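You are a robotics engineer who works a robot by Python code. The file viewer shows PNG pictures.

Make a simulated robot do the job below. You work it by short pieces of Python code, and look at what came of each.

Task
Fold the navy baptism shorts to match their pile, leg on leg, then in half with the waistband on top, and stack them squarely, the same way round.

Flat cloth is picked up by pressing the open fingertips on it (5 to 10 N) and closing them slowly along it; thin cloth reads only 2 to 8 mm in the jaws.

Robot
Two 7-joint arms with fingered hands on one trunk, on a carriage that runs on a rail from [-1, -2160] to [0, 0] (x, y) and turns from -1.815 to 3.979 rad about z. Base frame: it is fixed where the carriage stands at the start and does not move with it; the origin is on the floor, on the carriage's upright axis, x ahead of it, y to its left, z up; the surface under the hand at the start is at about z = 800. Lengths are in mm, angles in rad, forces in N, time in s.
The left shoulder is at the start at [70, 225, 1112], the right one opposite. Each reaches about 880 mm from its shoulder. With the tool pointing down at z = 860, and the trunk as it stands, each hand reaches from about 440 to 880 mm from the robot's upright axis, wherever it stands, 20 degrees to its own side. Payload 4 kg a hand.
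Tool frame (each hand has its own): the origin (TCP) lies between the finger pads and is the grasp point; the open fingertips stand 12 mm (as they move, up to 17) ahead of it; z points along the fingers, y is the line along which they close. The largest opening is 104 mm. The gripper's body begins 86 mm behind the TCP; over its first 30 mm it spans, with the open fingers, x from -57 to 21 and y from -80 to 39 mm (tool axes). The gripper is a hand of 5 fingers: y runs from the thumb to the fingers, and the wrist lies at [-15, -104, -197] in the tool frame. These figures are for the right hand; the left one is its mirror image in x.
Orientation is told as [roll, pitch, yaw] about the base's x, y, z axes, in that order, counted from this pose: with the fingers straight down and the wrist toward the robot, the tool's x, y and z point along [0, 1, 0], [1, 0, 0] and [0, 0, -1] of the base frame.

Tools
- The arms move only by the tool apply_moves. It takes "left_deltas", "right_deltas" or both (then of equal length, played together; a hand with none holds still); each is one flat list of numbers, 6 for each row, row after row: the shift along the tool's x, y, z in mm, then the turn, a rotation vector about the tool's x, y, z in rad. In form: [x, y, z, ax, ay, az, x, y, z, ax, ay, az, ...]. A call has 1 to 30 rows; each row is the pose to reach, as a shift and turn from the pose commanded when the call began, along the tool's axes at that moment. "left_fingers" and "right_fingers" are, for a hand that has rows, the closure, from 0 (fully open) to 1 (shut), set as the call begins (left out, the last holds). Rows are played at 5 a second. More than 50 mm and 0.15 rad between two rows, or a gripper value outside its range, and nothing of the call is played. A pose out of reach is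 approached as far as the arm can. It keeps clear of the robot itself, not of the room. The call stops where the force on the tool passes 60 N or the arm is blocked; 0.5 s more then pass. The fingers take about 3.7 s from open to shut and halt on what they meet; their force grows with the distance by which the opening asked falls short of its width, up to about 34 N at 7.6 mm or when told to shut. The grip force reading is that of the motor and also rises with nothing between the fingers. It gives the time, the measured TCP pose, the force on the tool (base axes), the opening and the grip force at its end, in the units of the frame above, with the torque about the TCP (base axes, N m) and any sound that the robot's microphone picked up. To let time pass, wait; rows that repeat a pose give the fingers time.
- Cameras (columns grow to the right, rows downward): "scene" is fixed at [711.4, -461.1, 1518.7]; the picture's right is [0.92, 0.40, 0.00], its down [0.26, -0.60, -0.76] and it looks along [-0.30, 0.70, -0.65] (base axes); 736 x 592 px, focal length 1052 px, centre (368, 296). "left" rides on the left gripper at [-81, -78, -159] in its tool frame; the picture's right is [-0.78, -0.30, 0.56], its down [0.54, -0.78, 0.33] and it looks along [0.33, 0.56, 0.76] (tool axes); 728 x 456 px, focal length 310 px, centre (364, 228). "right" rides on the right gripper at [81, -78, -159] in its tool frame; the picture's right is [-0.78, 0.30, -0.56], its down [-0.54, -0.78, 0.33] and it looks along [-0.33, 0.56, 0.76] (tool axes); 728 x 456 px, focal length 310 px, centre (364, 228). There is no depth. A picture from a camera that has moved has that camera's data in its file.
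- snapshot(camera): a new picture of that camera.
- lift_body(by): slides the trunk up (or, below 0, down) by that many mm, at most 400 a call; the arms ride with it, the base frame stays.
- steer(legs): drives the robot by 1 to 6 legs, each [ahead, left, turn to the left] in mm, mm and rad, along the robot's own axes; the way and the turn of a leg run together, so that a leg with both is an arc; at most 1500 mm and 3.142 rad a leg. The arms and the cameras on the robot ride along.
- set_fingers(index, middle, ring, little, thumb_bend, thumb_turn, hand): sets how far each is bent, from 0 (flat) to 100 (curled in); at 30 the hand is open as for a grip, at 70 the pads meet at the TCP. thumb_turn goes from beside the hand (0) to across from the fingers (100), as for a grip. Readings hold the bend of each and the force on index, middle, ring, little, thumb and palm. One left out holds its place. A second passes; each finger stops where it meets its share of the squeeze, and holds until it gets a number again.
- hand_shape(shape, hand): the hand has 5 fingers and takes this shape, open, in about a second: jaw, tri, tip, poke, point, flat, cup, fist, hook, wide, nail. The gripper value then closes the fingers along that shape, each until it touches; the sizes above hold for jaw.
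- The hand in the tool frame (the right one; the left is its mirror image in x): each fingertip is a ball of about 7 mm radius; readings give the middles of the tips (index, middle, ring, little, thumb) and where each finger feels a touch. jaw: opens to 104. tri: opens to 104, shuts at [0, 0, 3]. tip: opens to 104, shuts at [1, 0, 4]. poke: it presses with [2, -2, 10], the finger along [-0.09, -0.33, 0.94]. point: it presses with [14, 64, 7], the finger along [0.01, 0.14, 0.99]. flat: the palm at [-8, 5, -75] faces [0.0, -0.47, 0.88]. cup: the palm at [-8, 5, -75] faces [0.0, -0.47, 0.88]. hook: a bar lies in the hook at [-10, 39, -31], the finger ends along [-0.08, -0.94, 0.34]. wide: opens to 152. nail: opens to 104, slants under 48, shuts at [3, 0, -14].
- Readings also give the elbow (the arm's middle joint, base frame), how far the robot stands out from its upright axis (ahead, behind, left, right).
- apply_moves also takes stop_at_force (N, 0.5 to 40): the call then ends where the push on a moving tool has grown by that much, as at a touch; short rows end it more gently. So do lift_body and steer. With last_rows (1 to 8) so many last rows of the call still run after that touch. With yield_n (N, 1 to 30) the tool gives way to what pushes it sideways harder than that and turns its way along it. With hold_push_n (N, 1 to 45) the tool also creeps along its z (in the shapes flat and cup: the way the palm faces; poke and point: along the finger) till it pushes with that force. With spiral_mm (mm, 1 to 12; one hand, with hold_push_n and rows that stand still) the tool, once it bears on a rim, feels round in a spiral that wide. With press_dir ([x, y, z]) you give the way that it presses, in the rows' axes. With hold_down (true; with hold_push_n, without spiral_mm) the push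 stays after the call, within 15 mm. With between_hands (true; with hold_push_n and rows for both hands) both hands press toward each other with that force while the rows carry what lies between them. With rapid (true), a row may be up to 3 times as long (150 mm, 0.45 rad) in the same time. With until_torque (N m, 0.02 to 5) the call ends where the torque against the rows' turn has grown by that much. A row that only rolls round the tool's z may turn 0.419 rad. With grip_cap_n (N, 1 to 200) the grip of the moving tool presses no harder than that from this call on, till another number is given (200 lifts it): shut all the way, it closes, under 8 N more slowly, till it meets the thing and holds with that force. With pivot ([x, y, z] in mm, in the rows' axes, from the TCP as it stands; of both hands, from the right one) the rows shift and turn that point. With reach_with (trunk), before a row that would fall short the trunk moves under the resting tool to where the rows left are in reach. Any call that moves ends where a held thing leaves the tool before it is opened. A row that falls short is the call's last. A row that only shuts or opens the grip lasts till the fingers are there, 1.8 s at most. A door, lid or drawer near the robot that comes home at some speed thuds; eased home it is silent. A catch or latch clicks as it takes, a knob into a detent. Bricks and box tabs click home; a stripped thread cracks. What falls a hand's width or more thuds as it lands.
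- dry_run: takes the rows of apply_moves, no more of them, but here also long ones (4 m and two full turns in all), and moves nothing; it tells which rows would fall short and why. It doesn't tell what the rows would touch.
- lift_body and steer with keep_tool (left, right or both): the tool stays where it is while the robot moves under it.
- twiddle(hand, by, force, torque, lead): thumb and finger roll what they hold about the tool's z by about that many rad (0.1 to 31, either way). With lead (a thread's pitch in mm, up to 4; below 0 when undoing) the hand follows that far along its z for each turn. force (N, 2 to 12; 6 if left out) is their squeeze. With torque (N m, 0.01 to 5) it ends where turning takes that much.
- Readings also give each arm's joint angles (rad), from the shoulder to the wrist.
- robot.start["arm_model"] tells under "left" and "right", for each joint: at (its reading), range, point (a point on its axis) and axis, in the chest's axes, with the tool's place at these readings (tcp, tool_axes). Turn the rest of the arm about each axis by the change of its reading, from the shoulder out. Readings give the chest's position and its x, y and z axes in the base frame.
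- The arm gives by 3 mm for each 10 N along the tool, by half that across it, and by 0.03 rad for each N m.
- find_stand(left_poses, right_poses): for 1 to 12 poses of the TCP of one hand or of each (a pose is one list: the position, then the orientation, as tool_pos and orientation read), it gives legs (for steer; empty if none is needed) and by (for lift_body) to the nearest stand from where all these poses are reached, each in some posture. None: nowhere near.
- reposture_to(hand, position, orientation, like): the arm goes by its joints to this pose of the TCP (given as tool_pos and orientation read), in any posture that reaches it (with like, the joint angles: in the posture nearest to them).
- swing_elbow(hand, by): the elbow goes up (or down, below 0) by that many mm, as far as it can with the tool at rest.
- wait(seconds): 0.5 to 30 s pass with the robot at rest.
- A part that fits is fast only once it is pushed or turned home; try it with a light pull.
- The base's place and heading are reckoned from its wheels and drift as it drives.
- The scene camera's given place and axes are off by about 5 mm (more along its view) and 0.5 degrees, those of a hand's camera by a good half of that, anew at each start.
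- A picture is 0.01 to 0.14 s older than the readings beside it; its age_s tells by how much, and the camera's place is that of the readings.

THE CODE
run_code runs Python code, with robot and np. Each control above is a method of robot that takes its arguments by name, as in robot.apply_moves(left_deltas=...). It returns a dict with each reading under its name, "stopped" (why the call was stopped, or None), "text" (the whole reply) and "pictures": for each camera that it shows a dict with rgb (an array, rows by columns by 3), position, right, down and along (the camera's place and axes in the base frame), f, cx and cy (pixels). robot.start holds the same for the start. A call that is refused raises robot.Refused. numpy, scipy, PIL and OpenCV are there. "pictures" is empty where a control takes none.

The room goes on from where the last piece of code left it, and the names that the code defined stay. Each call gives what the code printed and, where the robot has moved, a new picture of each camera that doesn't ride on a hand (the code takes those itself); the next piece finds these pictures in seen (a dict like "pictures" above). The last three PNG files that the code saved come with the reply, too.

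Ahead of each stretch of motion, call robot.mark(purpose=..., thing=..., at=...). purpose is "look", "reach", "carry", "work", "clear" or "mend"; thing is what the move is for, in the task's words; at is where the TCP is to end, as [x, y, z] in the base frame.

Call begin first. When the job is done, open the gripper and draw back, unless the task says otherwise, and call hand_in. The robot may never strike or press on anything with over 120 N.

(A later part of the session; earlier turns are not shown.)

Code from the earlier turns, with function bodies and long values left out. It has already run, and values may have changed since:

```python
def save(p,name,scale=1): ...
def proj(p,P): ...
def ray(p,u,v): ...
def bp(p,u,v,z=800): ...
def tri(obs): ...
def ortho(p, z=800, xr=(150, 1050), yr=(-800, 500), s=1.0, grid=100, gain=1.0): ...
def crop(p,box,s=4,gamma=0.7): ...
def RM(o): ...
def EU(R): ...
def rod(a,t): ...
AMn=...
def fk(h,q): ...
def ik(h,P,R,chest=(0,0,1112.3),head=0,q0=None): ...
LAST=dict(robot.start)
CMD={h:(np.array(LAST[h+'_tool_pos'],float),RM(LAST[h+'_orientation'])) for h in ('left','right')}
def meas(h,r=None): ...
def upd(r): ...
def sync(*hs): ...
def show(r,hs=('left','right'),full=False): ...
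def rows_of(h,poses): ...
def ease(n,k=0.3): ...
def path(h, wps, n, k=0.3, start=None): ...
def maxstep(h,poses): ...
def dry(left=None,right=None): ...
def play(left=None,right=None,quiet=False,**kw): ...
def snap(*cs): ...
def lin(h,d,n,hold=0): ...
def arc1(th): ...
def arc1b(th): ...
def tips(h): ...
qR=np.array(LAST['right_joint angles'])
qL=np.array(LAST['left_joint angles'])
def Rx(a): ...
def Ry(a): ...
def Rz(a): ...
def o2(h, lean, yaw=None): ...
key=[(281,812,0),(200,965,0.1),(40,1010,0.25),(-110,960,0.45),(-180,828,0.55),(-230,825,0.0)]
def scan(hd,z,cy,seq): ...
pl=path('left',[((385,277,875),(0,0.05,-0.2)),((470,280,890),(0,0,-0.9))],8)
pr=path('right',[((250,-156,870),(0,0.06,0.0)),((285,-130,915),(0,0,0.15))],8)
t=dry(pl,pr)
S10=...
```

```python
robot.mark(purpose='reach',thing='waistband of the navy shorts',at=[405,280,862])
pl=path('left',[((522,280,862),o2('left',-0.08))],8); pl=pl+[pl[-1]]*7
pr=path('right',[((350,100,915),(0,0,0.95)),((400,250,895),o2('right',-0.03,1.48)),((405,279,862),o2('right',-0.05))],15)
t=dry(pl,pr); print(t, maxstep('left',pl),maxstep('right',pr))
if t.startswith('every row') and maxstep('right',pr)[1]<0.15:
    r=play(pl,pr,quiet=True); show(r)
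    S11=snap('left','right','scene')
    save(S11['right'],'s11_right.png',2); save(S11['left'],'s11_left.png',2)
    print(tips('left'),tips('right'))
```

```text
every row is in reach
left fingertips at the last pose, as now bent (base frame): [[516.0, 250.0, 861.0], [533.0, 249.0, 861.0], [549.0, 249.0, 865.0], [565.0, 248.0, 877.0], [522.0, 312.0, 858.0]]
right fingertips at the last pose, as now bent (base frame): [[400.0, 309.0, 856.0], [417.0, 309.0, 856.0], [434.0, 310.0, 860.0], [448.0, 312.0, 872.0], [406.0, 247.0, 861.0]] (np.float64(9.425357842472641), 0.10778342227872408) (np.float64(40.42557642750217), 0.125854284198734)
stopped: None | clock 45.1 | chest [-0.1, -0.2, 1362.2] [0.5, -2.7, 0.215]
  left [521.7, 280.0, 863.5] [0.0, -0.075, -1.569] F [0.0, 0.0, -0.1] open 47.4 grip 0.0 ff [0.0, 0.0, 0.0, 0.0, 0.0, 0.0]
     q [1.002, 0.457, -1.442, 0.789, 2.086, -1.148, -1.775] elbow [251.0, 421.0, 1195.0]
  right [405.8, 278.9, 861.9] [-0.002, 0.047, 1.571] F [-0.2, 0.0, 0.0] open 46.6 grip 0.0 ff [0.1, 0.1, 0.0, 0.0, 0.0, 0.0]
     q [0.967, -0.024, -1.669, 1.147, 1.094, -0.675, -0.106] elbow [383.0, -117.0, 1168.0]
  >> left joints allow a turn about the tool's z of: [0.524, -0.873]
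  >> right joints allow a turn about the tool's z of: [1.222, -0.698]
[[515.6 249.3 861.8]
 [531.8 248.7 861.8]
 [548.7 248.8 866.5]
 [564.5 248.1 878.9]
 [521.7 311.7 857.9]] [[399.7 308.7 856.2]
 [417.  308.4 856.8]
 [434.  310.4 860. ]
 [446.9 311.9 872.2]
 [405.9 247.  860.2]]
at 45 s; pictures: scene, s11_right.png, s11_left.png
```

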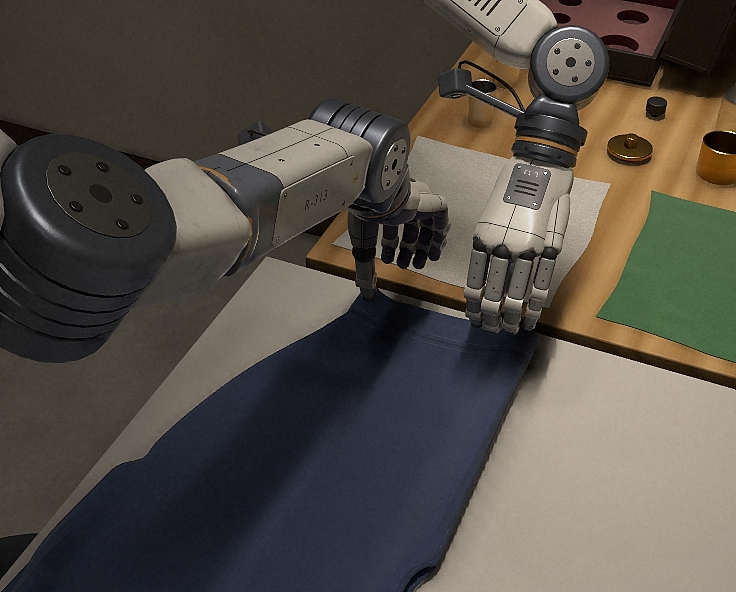

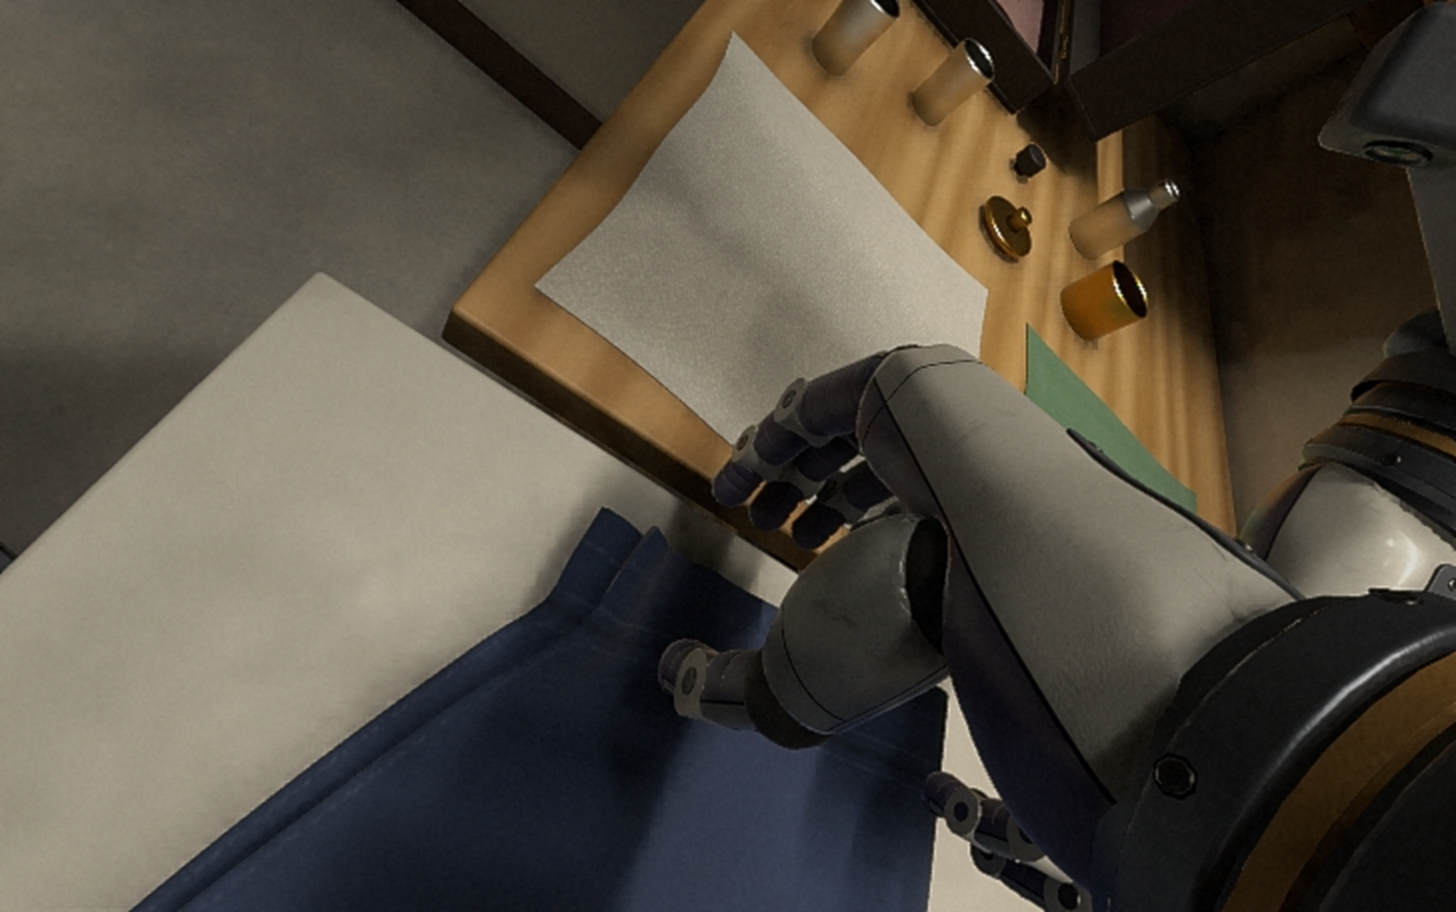

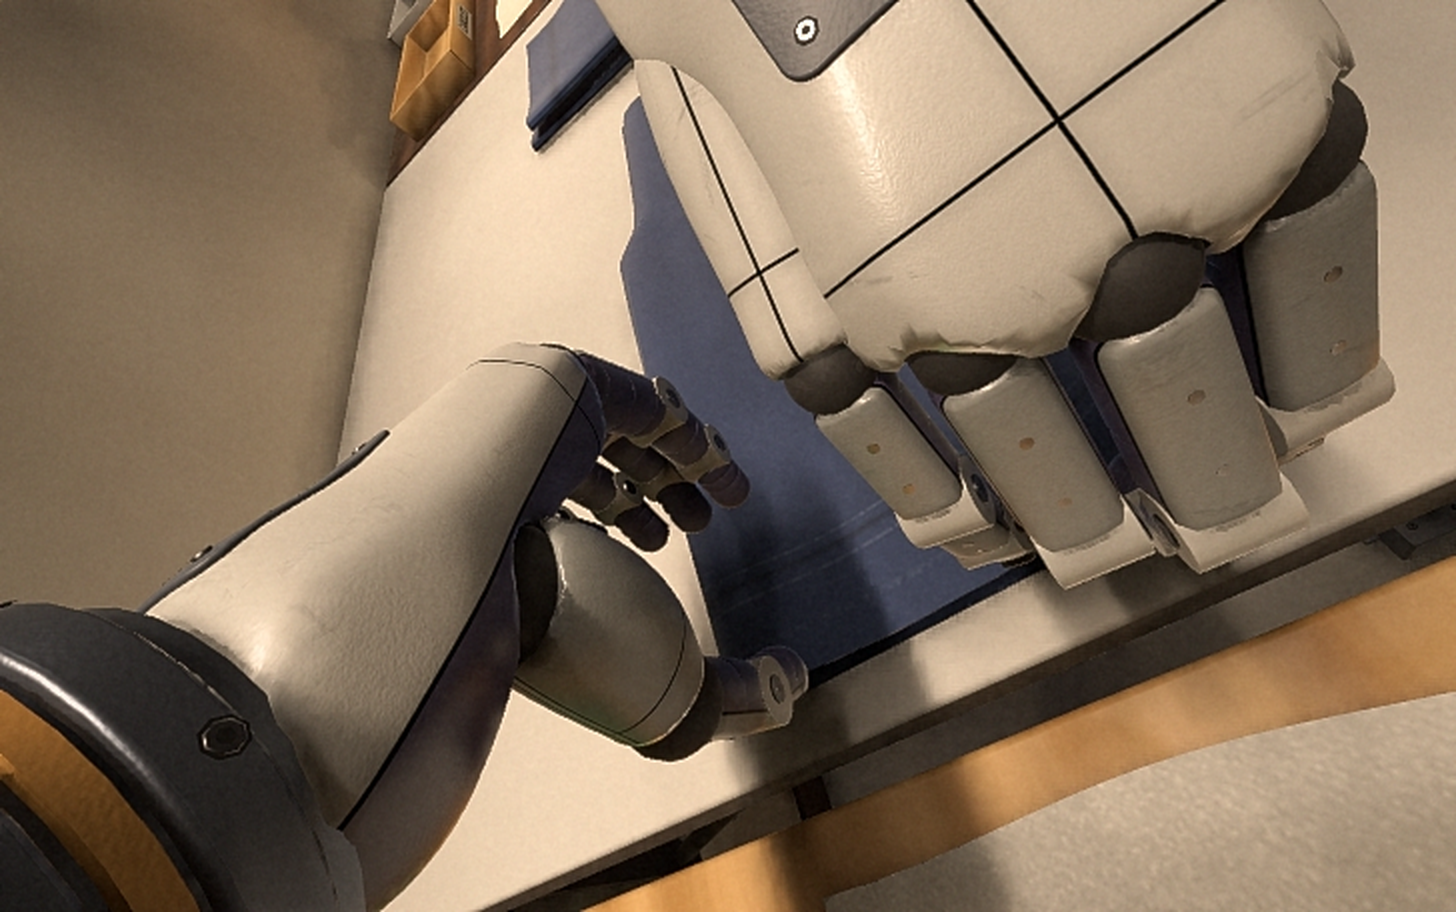

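```python
robot.mark(purpose='reach',thing='waistband of the navy shorts',at=[405,279,813])
r=upd(robot.lift_body(by=-44)); show(r); sync()
r=play([CMD['left']]*6,[CMD['right']]*6,hold_push_n=7,quiet=True); show(r,full=True)
print(tips('left'),tips('right'))
S12=snap('left','right','scene')
save(S12['right'],'s12_right.png',2); save(S12['left'],'s12_left.png',2)
```

```text
stopped: None | clock 46.3 | chest [-0.4, -0.3, 1319.3] [0.5, -2.7, 0.215]
  left [521.7, 280.2, 820.1] [0.0, -0.075, -1.569] F [-0.1, 0.0, 0.0] open 47.4 grip 0.0 ff [0.0, 0.1, 0.0, 0.1, 0.0, 0.0]
     q [1.004, 0.454, -1.449, 0.782, 2.093, -1.148, -1.78] elbow [251.0, 421.0, 1153.0]
  right [405.8, 278.8, 818.6] [-0.002, 0.047, 1.569] F [-0.2, 0.1, 0.4] open 46.6 grip 0.1 ff [0.1, 0.1, 0.0, 0.0, 0.1, 0.0]
     q [0.977, -0.026, -1.688, 1.145, 1.103, -0.661, -0.094] elbow [384.0, -116.0, 1128.0]
stopped: None | clock 48.1 | chest [-1.6, -0.8, 1319.3] [0.5, -2.7, 0.215]
  left [521.9, 279.2, 814.0] [0.002, -0.073, -1.569] F [-0.5, 2.1, 7.3] open 46.6 grip 0.0 ff [0.0, 0.0, 0.0, 0.0, 3.9, 0.0]
     q [0.995, 0.436, -1.442, 0.749, 2.089, -1.148, -1.799] elbow [253.0, 415.0, 1149.0]
     tips [[-6.2, 30.5, 4.0], [10.6, 30.1, 3.4], [26.9, 31.4, -0.6], [42.7, 33.0, -13.0], [0.1, -32.0, 3.2]] bend [52.0, 52.0, 52.0, 52.0, 52.0, 100.0]
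  right [404.7, 279.1, 813.2] [-0.003, 0.045, 1.571] F [0.7, -0.8, 7.5] open 47.7 grip 0.1 ff [1.2, 1.1, 0.1, 0.1, 0.0, 0.1]
     q [0.967, -0.033, -1.689, 1.124, 1.107, -0.653, -0.11] elbow [382.0, -114.0, 1125.0]
     tips [[6.1, 30.0, 4.3], [-11.2, 29.7, 3.7], [-28.2, 31.5, 0.5], [-41.1, 32.5, -11.8], [-0.8, -32.2, 3.0]] bend [52.0, 52.0, 52.0, 52.0, 51.0, 100.0]
  >> left_touch: [-, -, -, -, [-4.3, -35.8, 12.3]]
  >> right_touch: [[9.9, 32.2, 11.7], [-6.7, 29.2, 11.9], -, -, -]
  >> left joints allow a turn about the tool's z of: [0.349, -0.873]
  >> right joints allow a turn about the tool's z of: [1.222, -0.698]
[[515.8 248.5 812.2]
 [532.6 249.  812.8]
 [548.9 248.  816.9]
 [564.6 247.3 829.5]
 [521.9 310.9 808.5]] [[398.6 308.9 807.5]
 [415.9 308.6 808.2]
 [432.9 310.6 811.4]
 [445.8 312.1 823.6]
 [405.5 246.8 811.7]]
at 48 s; pictures: scene, s12_right.png, s12_left.png
```

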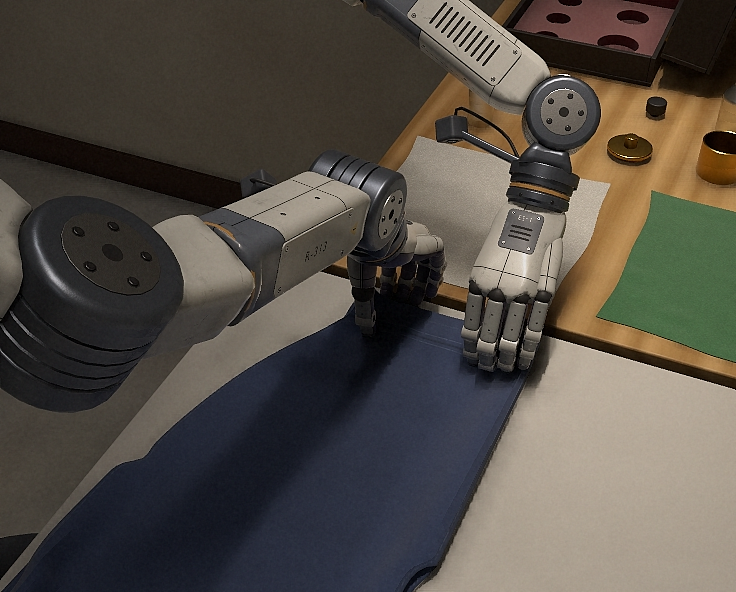

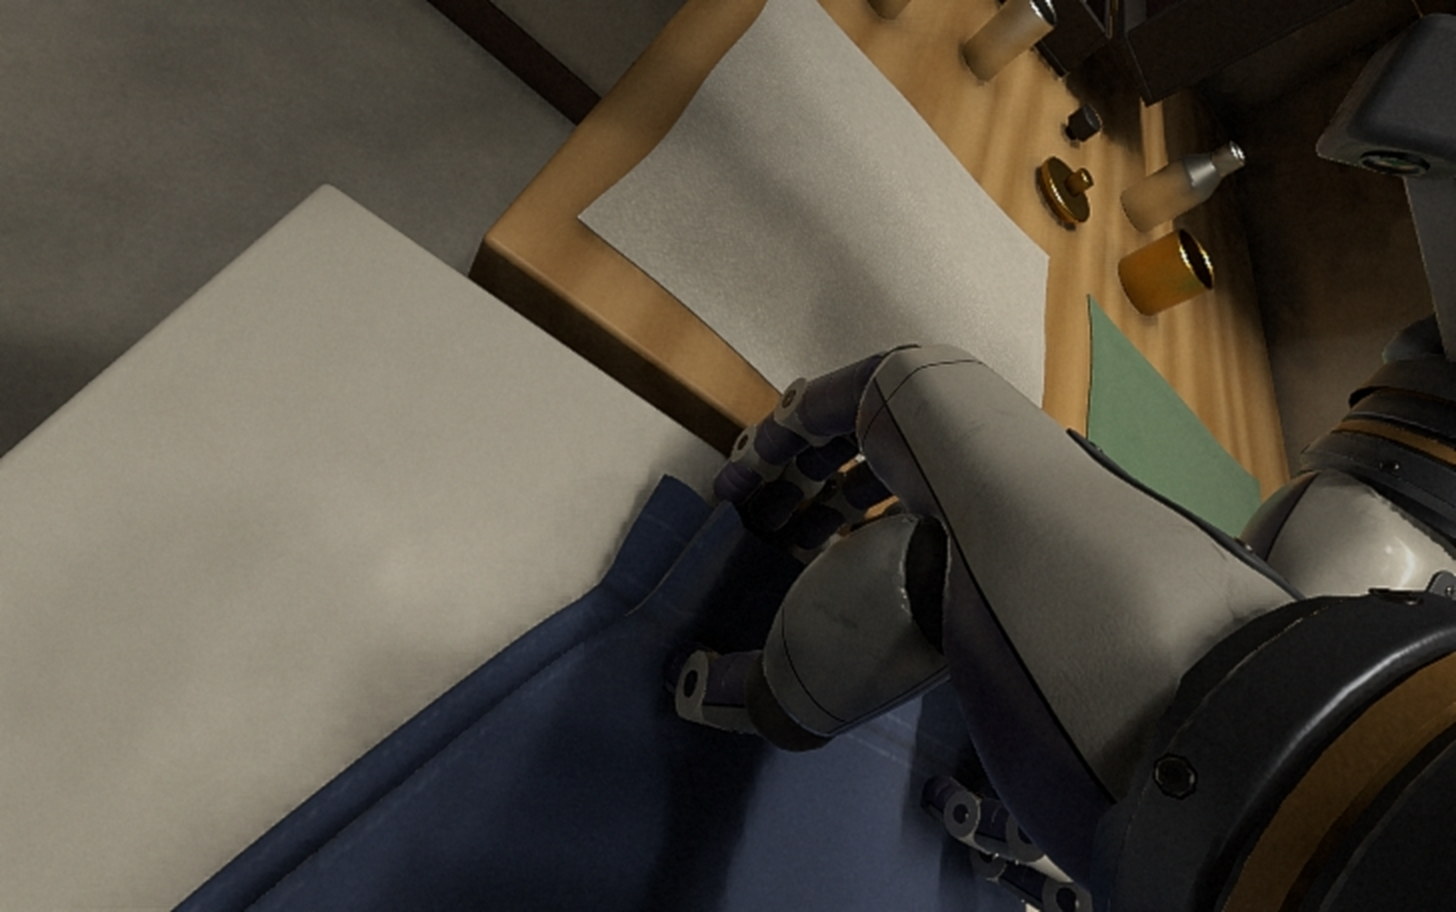

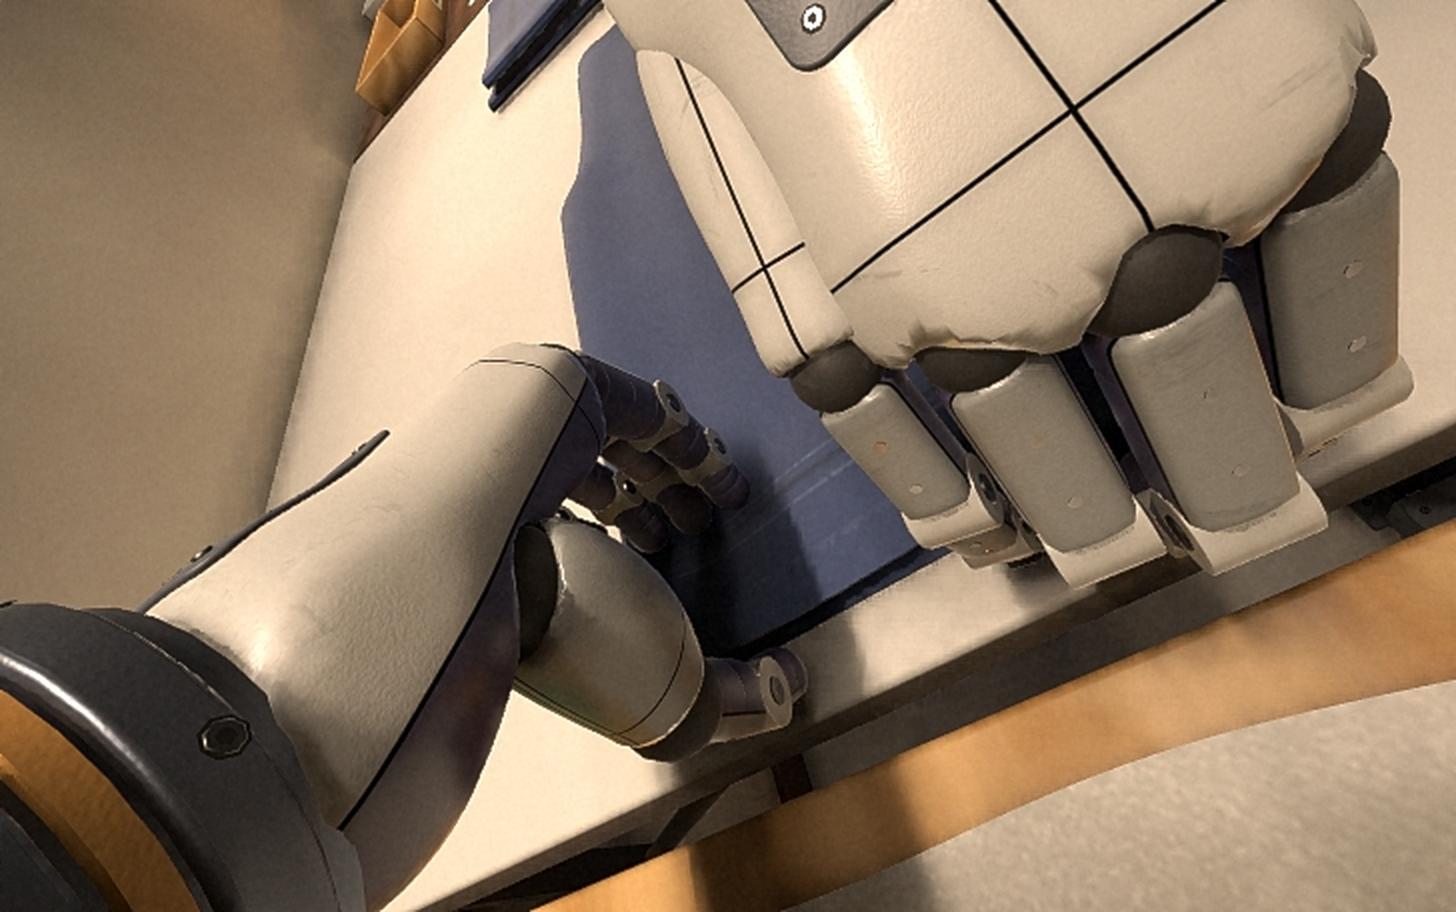

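```python
robot.mark(purpose='reach',thing='waistband of the navy shorts: pinch both layers',at=[405,261,814])
r=play(lin('left',(0,-18,0),8,3),lin('right',(0,-18,0),8,3),hold_push_n=6,left_fingers=1.0,right_fingers=1.0,grip_cap_n=18,quiet=True); show(r,full=True)
print(tips('left'),tips('right'))
S13=snap('left','right','scene')
crop(S13['right'],(180,150,520,456),4,0.45).save('c1.png')
crop(S13['left'],(250,150,590,456),4,0.5).save('c2.png')
crop(S13['scene'],(310,250,570,430),5,0.5).save('c3.png')
```

```text
stopped: None | clock 50.8 | chest [-1.7, -0.9, 1319.3] [0.5, -2.7, 0.215]
  left [521.5, 260.1, 816.8] [0.002, -0.077, -1.569] F [-1.2, -1.0, 6.6] open 0.0 grip 18.2 ff [0.0, 0.0, 0.1, 0.0, 0.0, 0.1]
     q [0.991, 0.435, -1.443, 0.803, 2.07, -1.121, -1.749] elbow [253.0, 414.0, 1148.0]
     tips [[-8.5, 1.2, 2.4], [11.9, 3.4, 4.3], [28.1, -1.1, -0.1], [42.5, 1.9, -12.7], [-2.9, -14.7, 4.0]] bend [70.0, 71.0, 72.0, 72.0, 65.0, 100.0]
  right [405.1, 262.3, 815.5] [-0.005, 0.044, 1.571] F [1.0, 1.0, 7.0] open 0.0 grip 17.9 ff [0.0, 0.0, 0.0, 0.1, 0.0, 0.0]
     q [0.969, 0.024, -1.689, 1.199, 1.079, -0.658, -0.082] elbow [387.0, -133.0, 1125.0]
     tips [[4.9, 5.3, 3.5], [-12.9, 5.6, 5.3], [-27.1, 0.8, 1.0], [-42.9, 1.9, -11.9], [-1.0, -12.6, 3.3]] bend [70.0, 70.0, 71.0, 71.0, 66.0, 100.0]
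  >> left joints allow a turn about the tool's z of: [0.524, -0.698]
  >> right joints allow a turn about the tool's z of: [1.396, -0.873]
[[513.  258.7 814.5]
 [533.4 256.4 812.8]
 [549.6 261.3 816.9]
 [564.  259.3 829.7]
 [518.6 274.4 811.7]] [[400.2 267.4 811.7]
 [418.  267.7 810. ]
 [432.2 263.1 814.6]
 [447.9 264.7 827.5]
 [406.1 249.6 812.8]]
at 51 s; pictures: scene, c1.png, c2.png, c3.png
```

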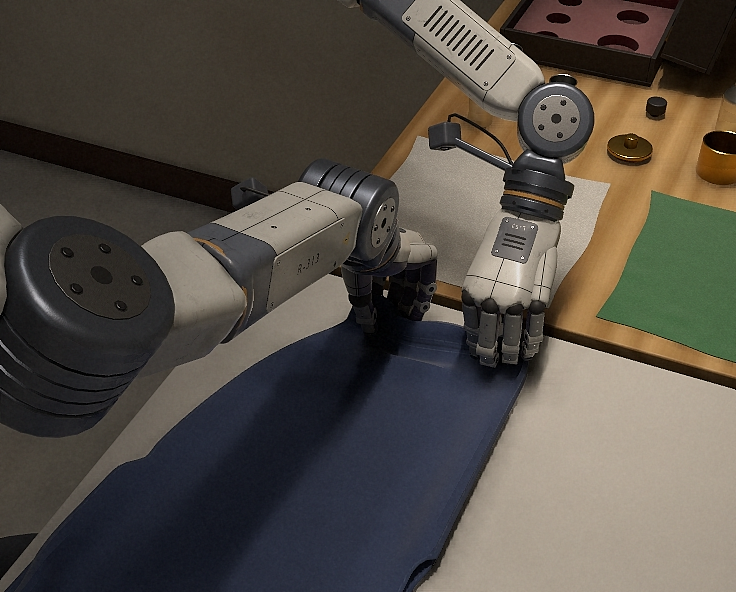

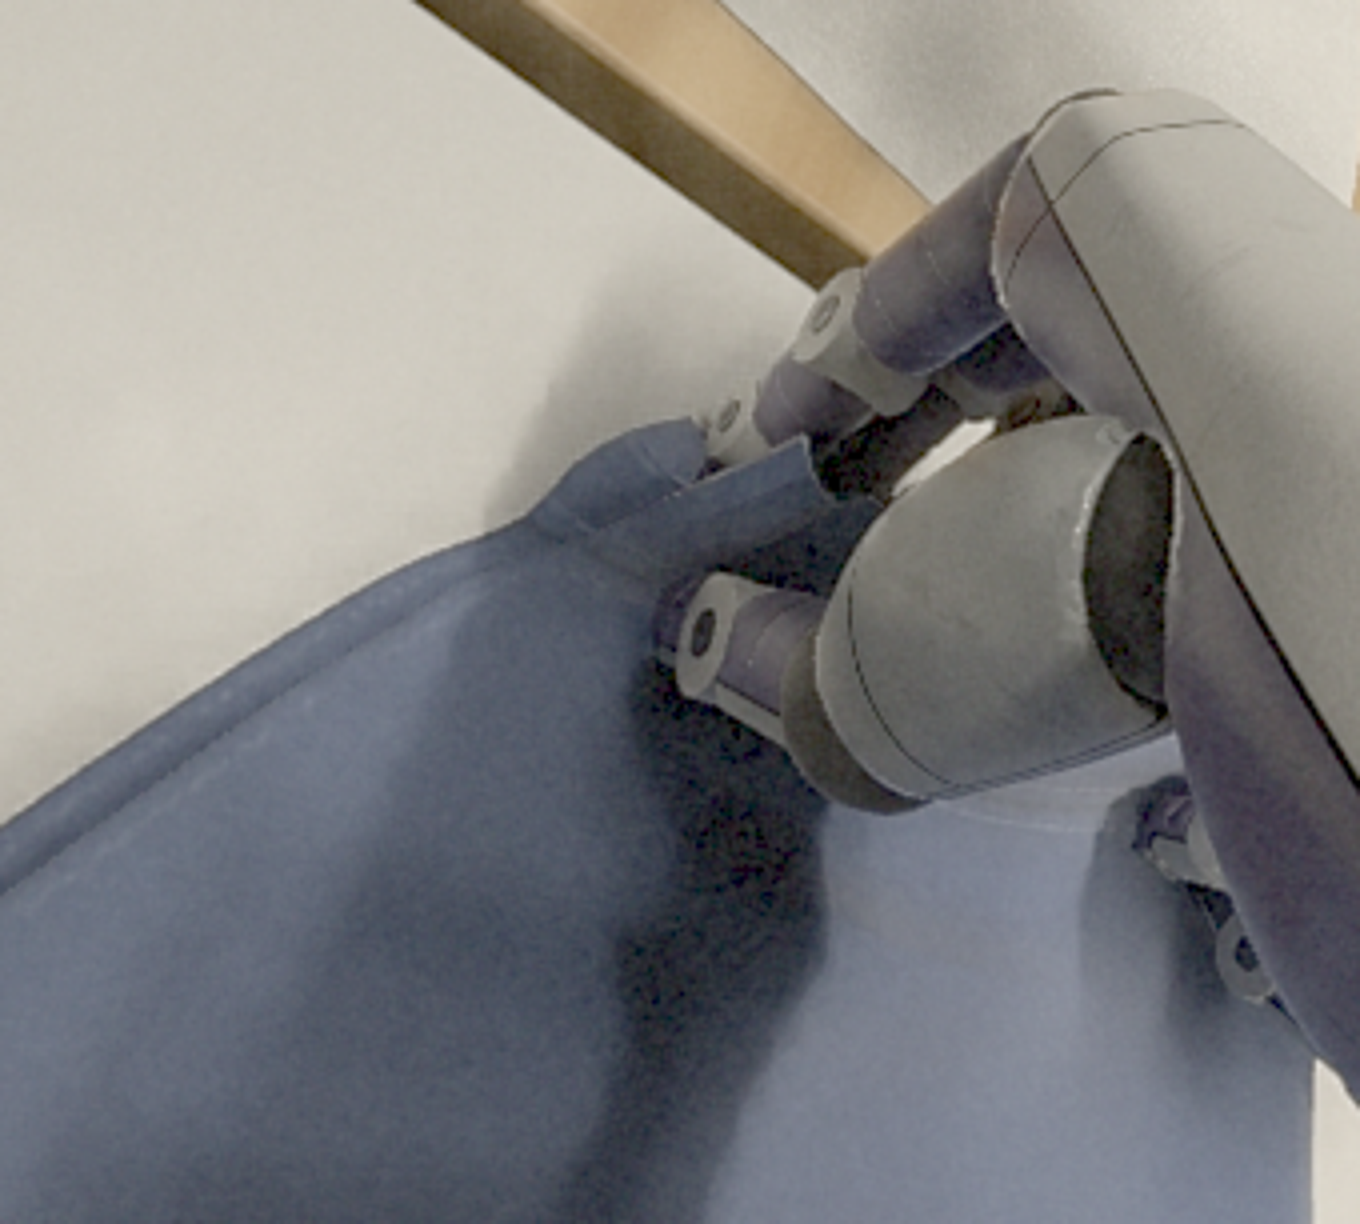

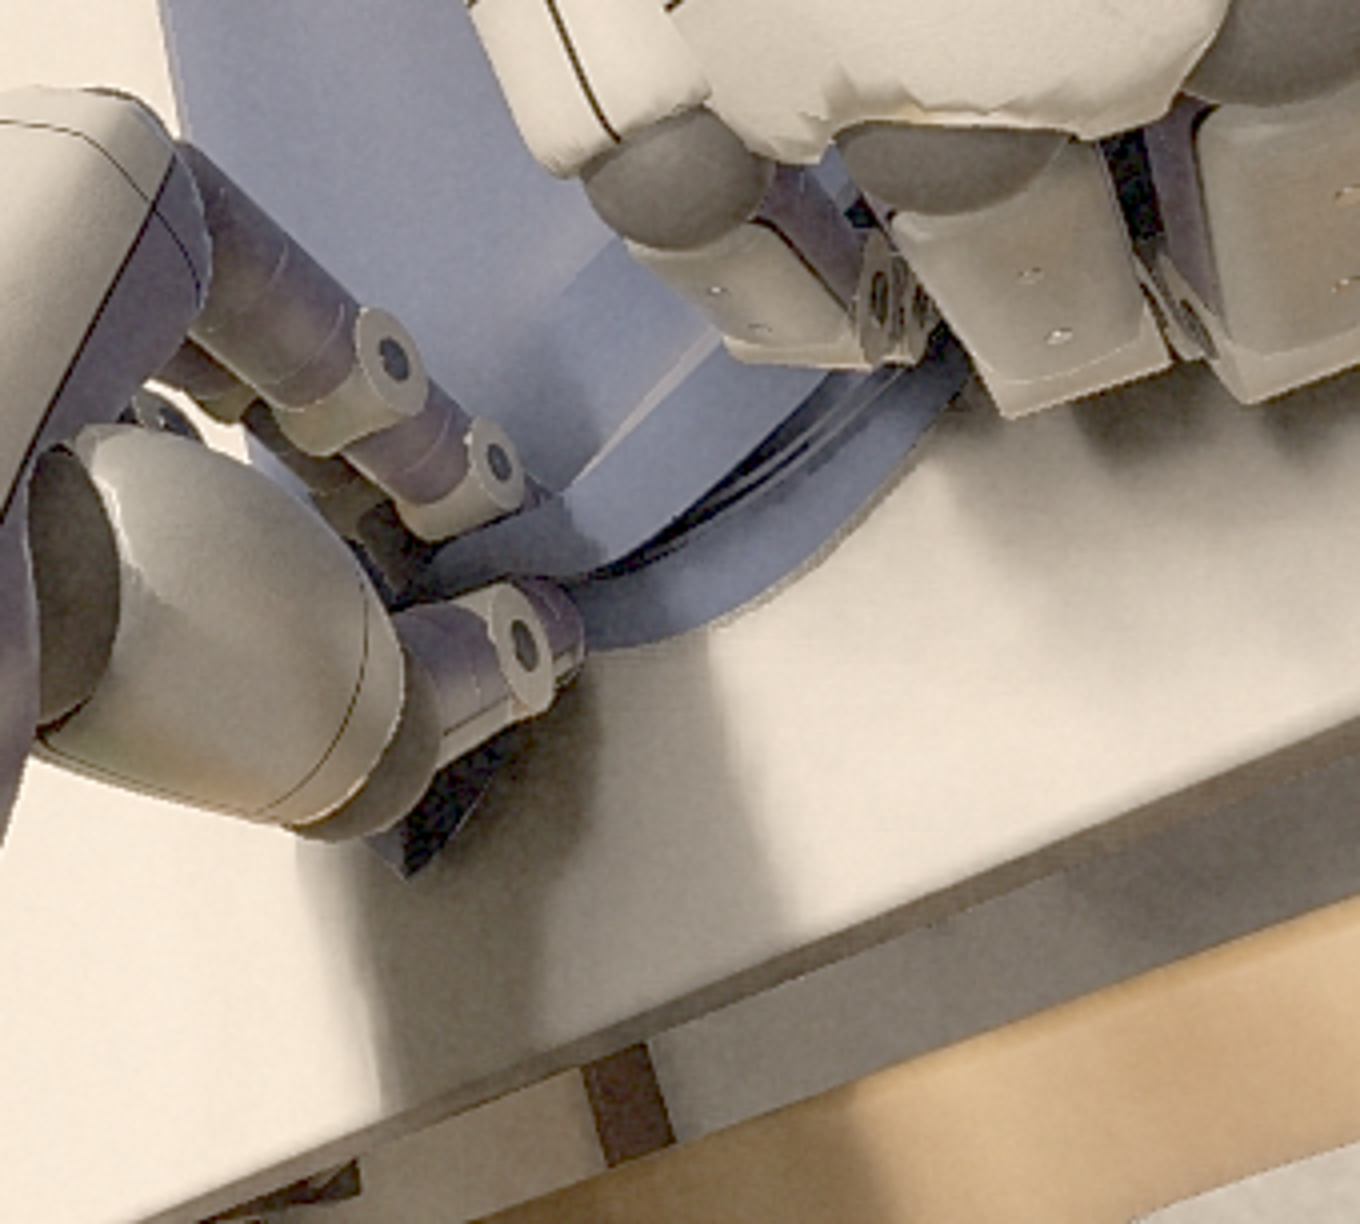

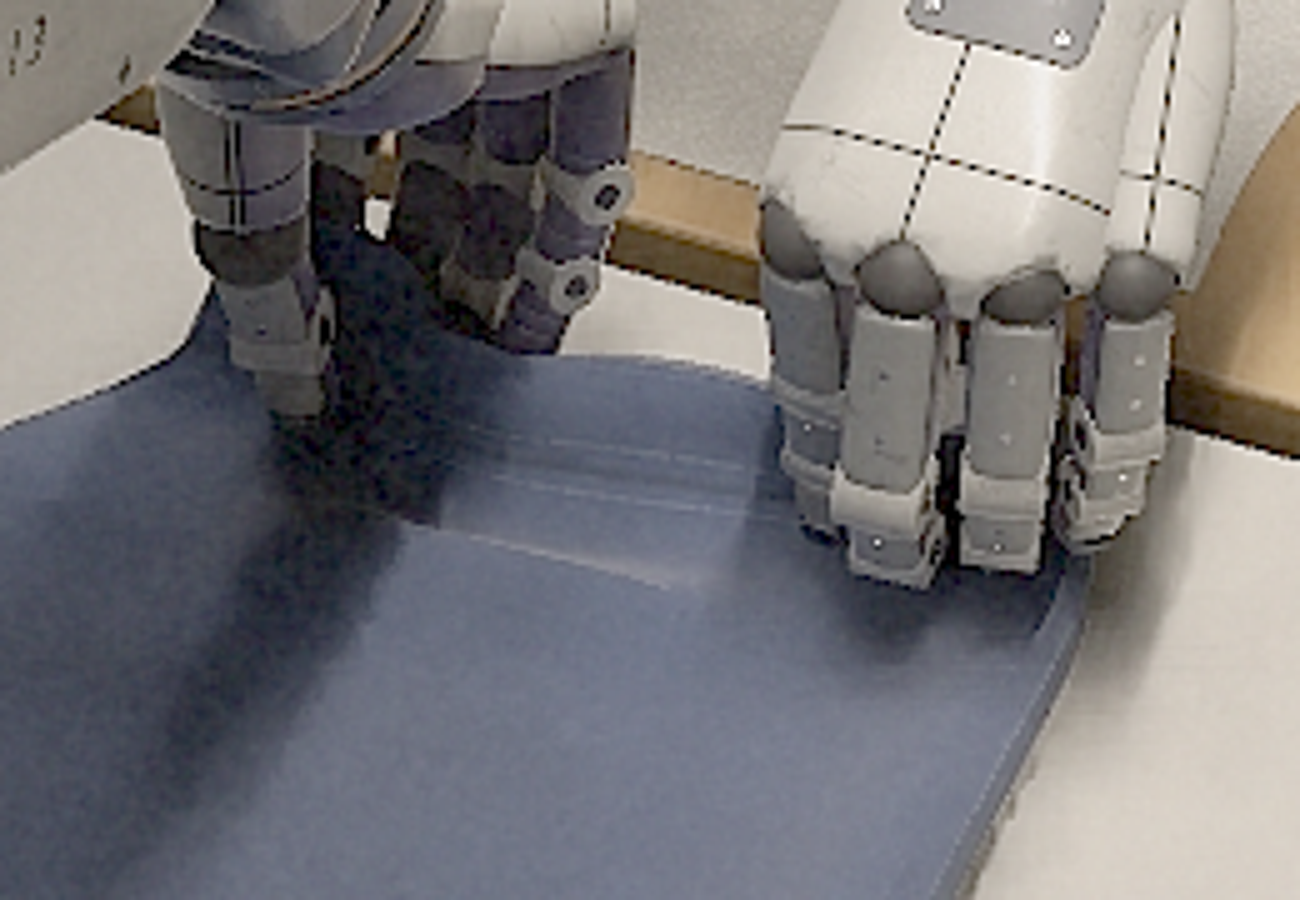

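```python
YF=38.5; XL,XR=522.0,405.0
def arc2(th,Rr=222,H=196):
    k=1-0.06*abs(np.sin(2*th))
    y=YF+Rr*np.cos(th)*k; z=817+H*np.sin(th)*k
    le=-0.06+0.62*min(1,th/np.radians(150))
    return ((np.array([XL,y,z]),o2('left',le)),(np.array([XR,y,z]),o2('right',le)))
ths=ease(6)*np.radians(20)
pl=[arc2(t)[0] for t in ths]; pr=[arc2(t)[1] for t in ths]
t=dry(pl,pr); print(t)
if t.startswith('every row'):
    robot.mark(purpose='work',thing='navy shorts: fold in half, waistband on top',at=[405,-180,830])
    r=play(pl,pr,quiet=True); show(r,full=True); sync()
    S14=snap('left','right','scene')
    save(S14['right'],'s14_right.png',2); save(S14['left'],'s14_left.png',2)
```

```text
every row is in reach
left fingertips at the last pose, as now bent (base frame): [[515.0, 239.0, 875.0], [534.0, 238.0, 874.0], [551.0, 241.0, 878.0], [566.0, 238.0, 889.0], [520.0, 255.0, 875.0]]
right fingertips at the last pose, as now bent (base frame): [[402.0, 243.0, 874.0], [418.0, 243.0, 873.0], [433.0, 239.0, 877.0], [449.0, 239.0, 890.0], [407.0, 225.0, 874.0]]
stopped: None | clock 52.6 | chest [0.3, 0.0, 1319.3] [0.5, -2.7, 0.215]
  left [522.4, 240.4, 877.7] [-0.009, 0.021, -1.566] F [-1.5, -0.2, -0.6] open 0.0 grip 18.2 ff [0.1, 0.0, 0.0, 0.1, 0.0, 0.0]
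     q [1.107, 0.52, -1.499, 1.11, 1.93, -1.08, -1.426] elbow [254.0, 442.0, 1184.0]
     tips [[-6.8, 2.2, 3.2], [9.7, 0.5, 4.2], [28.1, -1.1, -0.1], [42.5, 1.9, -12.7], [-2.2, -14.0, 2.9]] bend [70.0, 71.0, 72.0, 72.0, 65.0, 100.0]
  right [406.2, 237.2, 877.6] [0.003, -0.012, 1.574] F [1.1, 0.4, -0.4] open 0.0 grip 17.8 ff [0.0, 0.0, 0.1, 0.0, 0.0, 0.1]
     q [1.03, 0.18, -1.63, 1.477, 1.044, -0.721, 0.012] elbow [408.0, -182.0, 1144.0]
     tips [[10.0, 3.2, 4.6], [-11.4, 4.6, 6.8], [-27.1, 0.8, 1.0], [-42.9, 1.9, -11.9], [-1.4, -12.2, 2.8]] bend [70.0, 69.0, 71.0, 71.0, 67.0, 100.0]
  >> left joints allow a turn about the tool's z of: [1.745, -0.698]
  >> right joints allow a turn about the tool's z of: [1.745, -1.396]
at 53 s; pictures: scene, s14_right.png, s14_left.png
```

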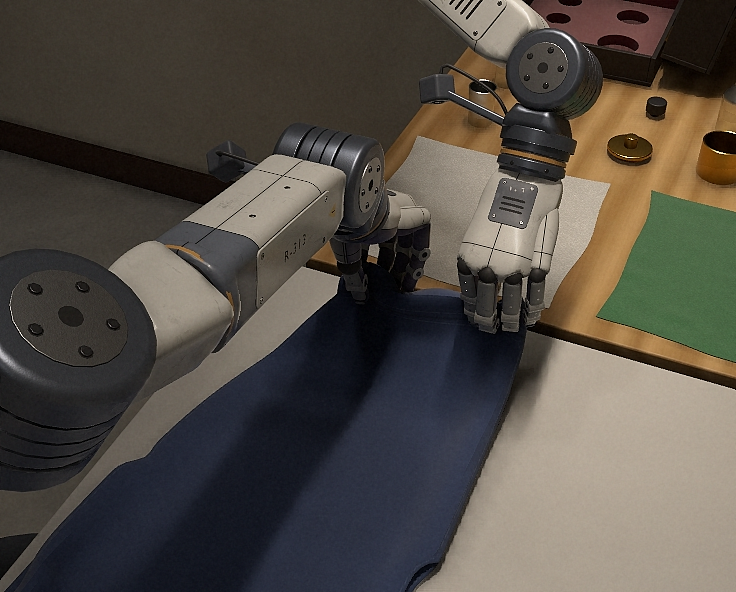

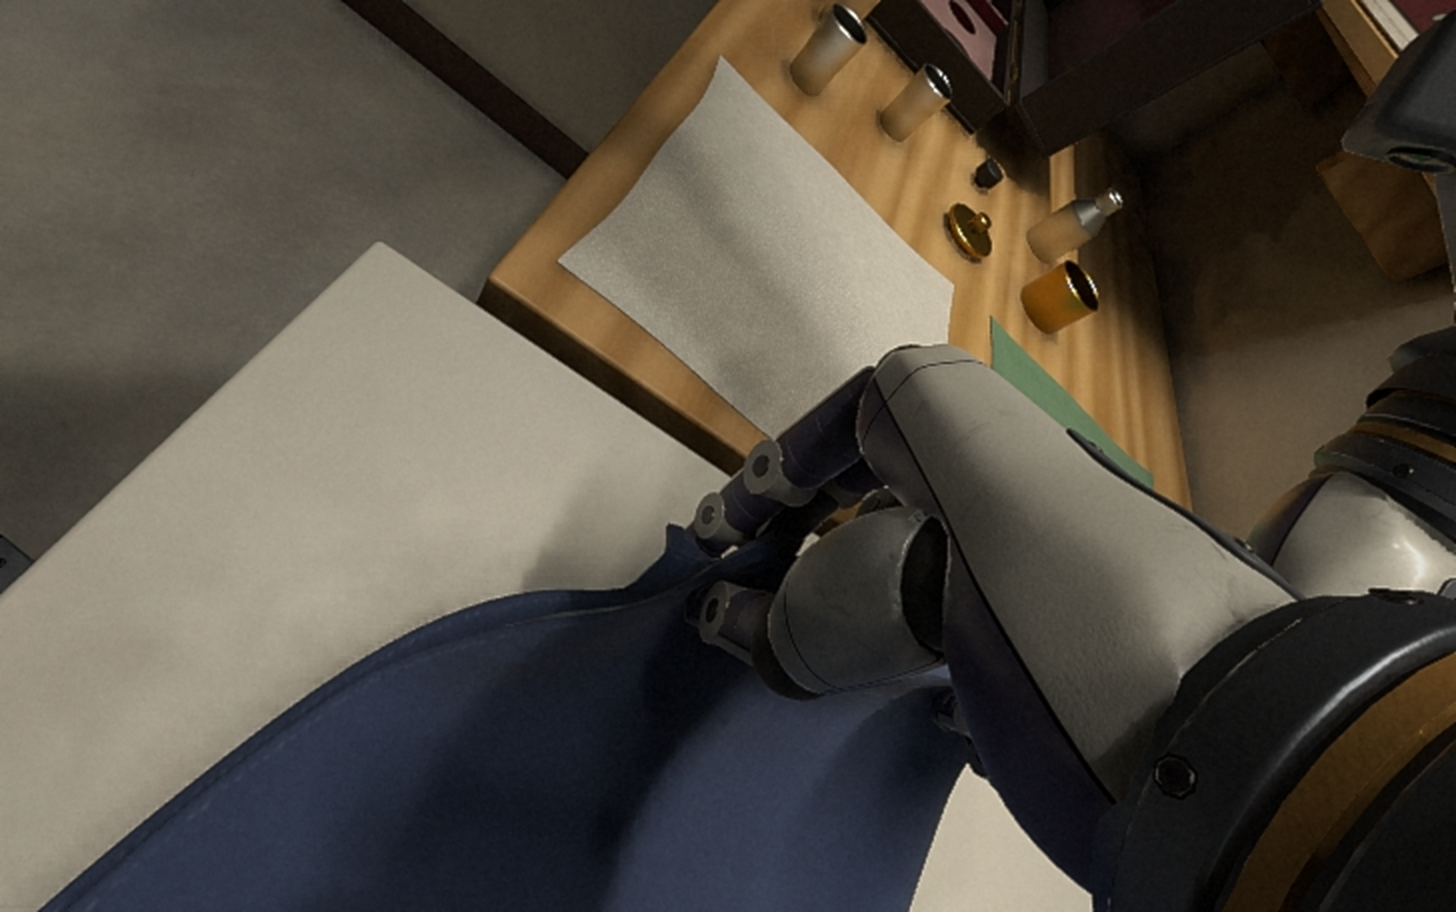

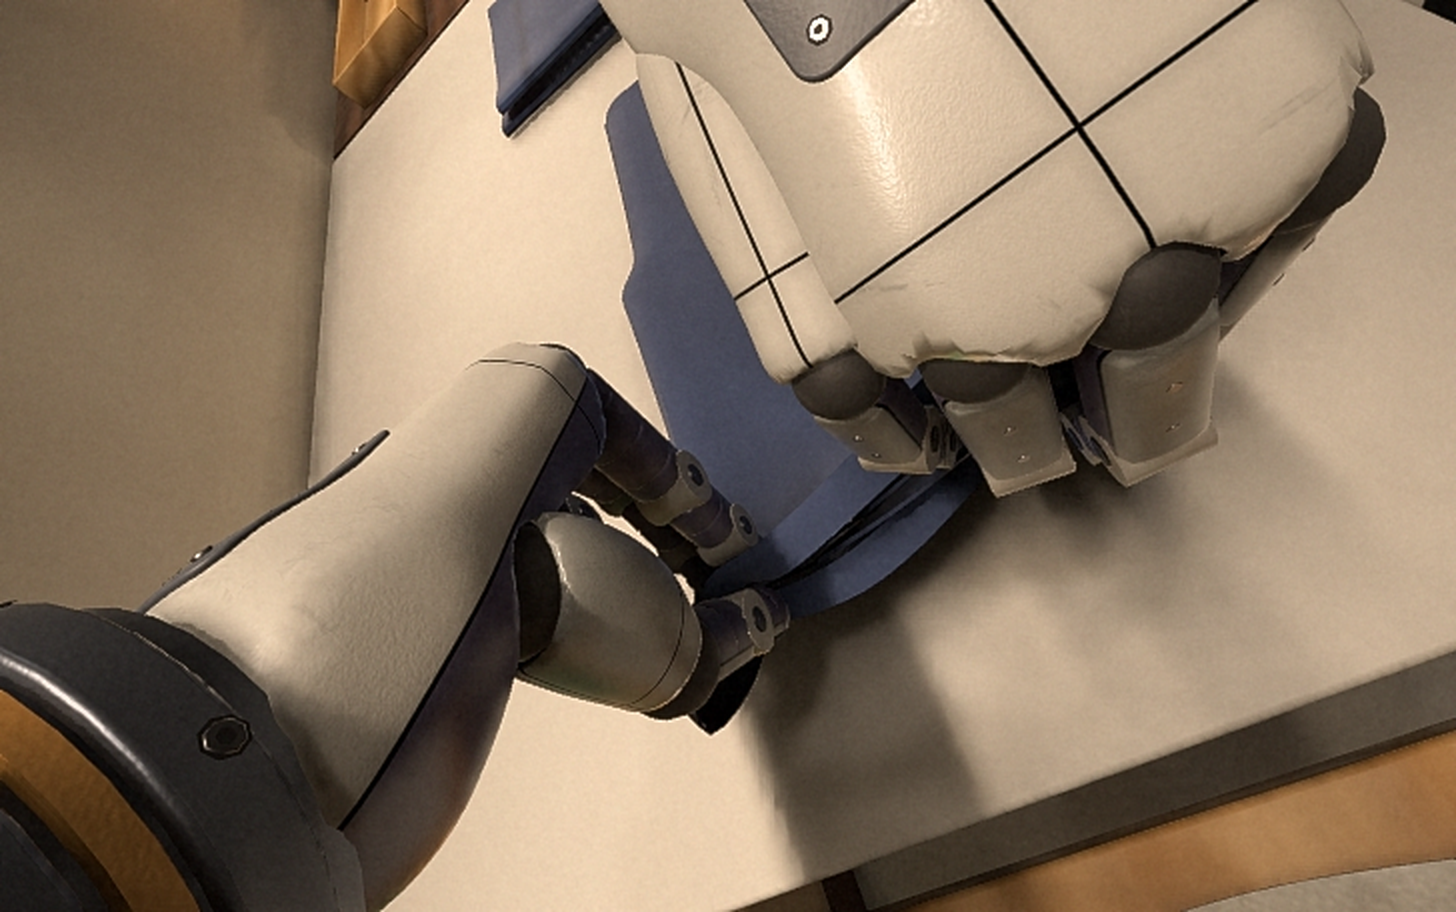

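```python
ths=np.radians(20)+ease(11)*np.radians(70)
pl=[arc2(t)[0] for t in ths]; pr=[arc2(t)[1] for t in ths]
t=dry(pl,pr); print(t,maxstep('left',pl))
if t.startswith('every row'):
    r=play(pl,pr,quiet=True); show(r,full=True)
    S15=snap('left','right','scene')
    save(S15['right'],'s15_right.png',2); save(S15['left'],'s15_left.png',2)
qR=np.array(LAST['right_joint angles']); qL=np.array(LAST['left_joint angles'])
for hd in (-0.3,-0.45,-0.6):
    scan(hd,1319,0,[(h,q,[arc2(np.radians(a))[i] for a in (90,120,150,176)]+[((x,-245,830),o2(h,0))]) for i,(h,x,q) in enumerate((('left',XL,qL),('right',XR,qR)))])
```

```text
every row is in reach
left fingertips at the last pose, as now bent (base frame): [[515.0, 38.0, 1009.0], [531.0, 39.0, 1009.0], [549.0, 39.0, 1013.0], [564.0, 33.0, 1024.0], [519.0, 53.0, 1014.0]]
right fingertips at the last pose, as now bent (base frame): [[394.0, 43.0, 1009.0], [415.0, 45.0, 1008.0], [431.0, 40.0, 1012.0], [447.0, 36.0, 1024.0], [404.0, 28.0, 1006.0]] (np.float64(29.887146201783345), 0.03358190910058134)
stopped: None | clock 55.2 | chest [0.1, -0.2, 1318.0] [0.5, -2.7, 0.215]
  left [521.0, 38.5, 1012.6] [0.007, 0.314, -1.574] F [-1.5, -0.3, -0.3] open 0.0 grip 17.8 ff [0.0, 0.1, 0.1, 0.0, 0.0, 0.1]
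     q [1.461, 0.127, -1.672, 1.323, 1.684, -1.157, -0.642] elbow [344.0, 331.0, 1278.0]
     tips [[-5.0, 1.7, 3.9], [9.7, 0.5, 4.2], [28.1, -1.1, -0.1], [42.5, 1.9, -12.7], [-1.7, -12.7, 3.0]] bend [70.0, 71.0, 72.0, 72.0, 65.0, 100.0]
  right [404.0, 38.3, 1012.6] [-0.002, -0.316, 1.564] F [1.5, 0.1, -0.3] open 0.0 grip 17.9 ff [0.0, 0.0, 0.0, 0.1, 0.1, 0.1]
     q [1.112, 0.986, -1.56, 2.164, 1.391, -0.464, -0.295] elbow [355.0, -431.0, 1228.0]
     tips [[10.0, 3.2, 4.6], [-11.6, 7.2, 6.0], [-27.1, 0.8, 1.0], [-42.9, 1.9, -11.9], [-0.9, -11.1, 3.1]] bend [70.0, 69.0, 71.0, 71.0, 68.0, 100.0]
  >> left joints allow a turn about the tool's z of: [1.047, -1.745]
  >> right joints allow a turn about the tool's z of: [0.0, -1.571]
-0.3 1319 0
     ('left', [0, 0, 0, 0, 0], ['0.66/j4', '0.81/j3', '0.57/j2', '0.36/j2', '0.54/j2'])
     ('right', [0, 0, 0, 0, 0], ['0.70/j2', '0.82/j4', '0.68/j5', '0.64/j5', '0.97/j6'])
-0.45 1319 0
     ('left', [0, 0, 0, 0, 0], ['0.54/j4', '0.77/j4', '0.77/j3', '0.61/j2', '0.77/j2'])
     ('right', [0, 0, 0, 0, 0], ['0.51/j2', '0.75/j2', '0.73/j5', '0.70/j5', '0.84/j2'])
-0.6 1319 0
     ('left', [0, 0, 0, 0, 0], ['0.43/j4', '0.64/j4', '0.78/j3', '0.77/j3', '0.91/j3'])
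     ('right', [0, 0, 0, 0, 0], ['0.33/j2', '0.55/j2', '0.59/j2', '0.47/j2', '0.63/j2'])
at 55 s; pictures: scene, s15_right.png, s15_left.png
```

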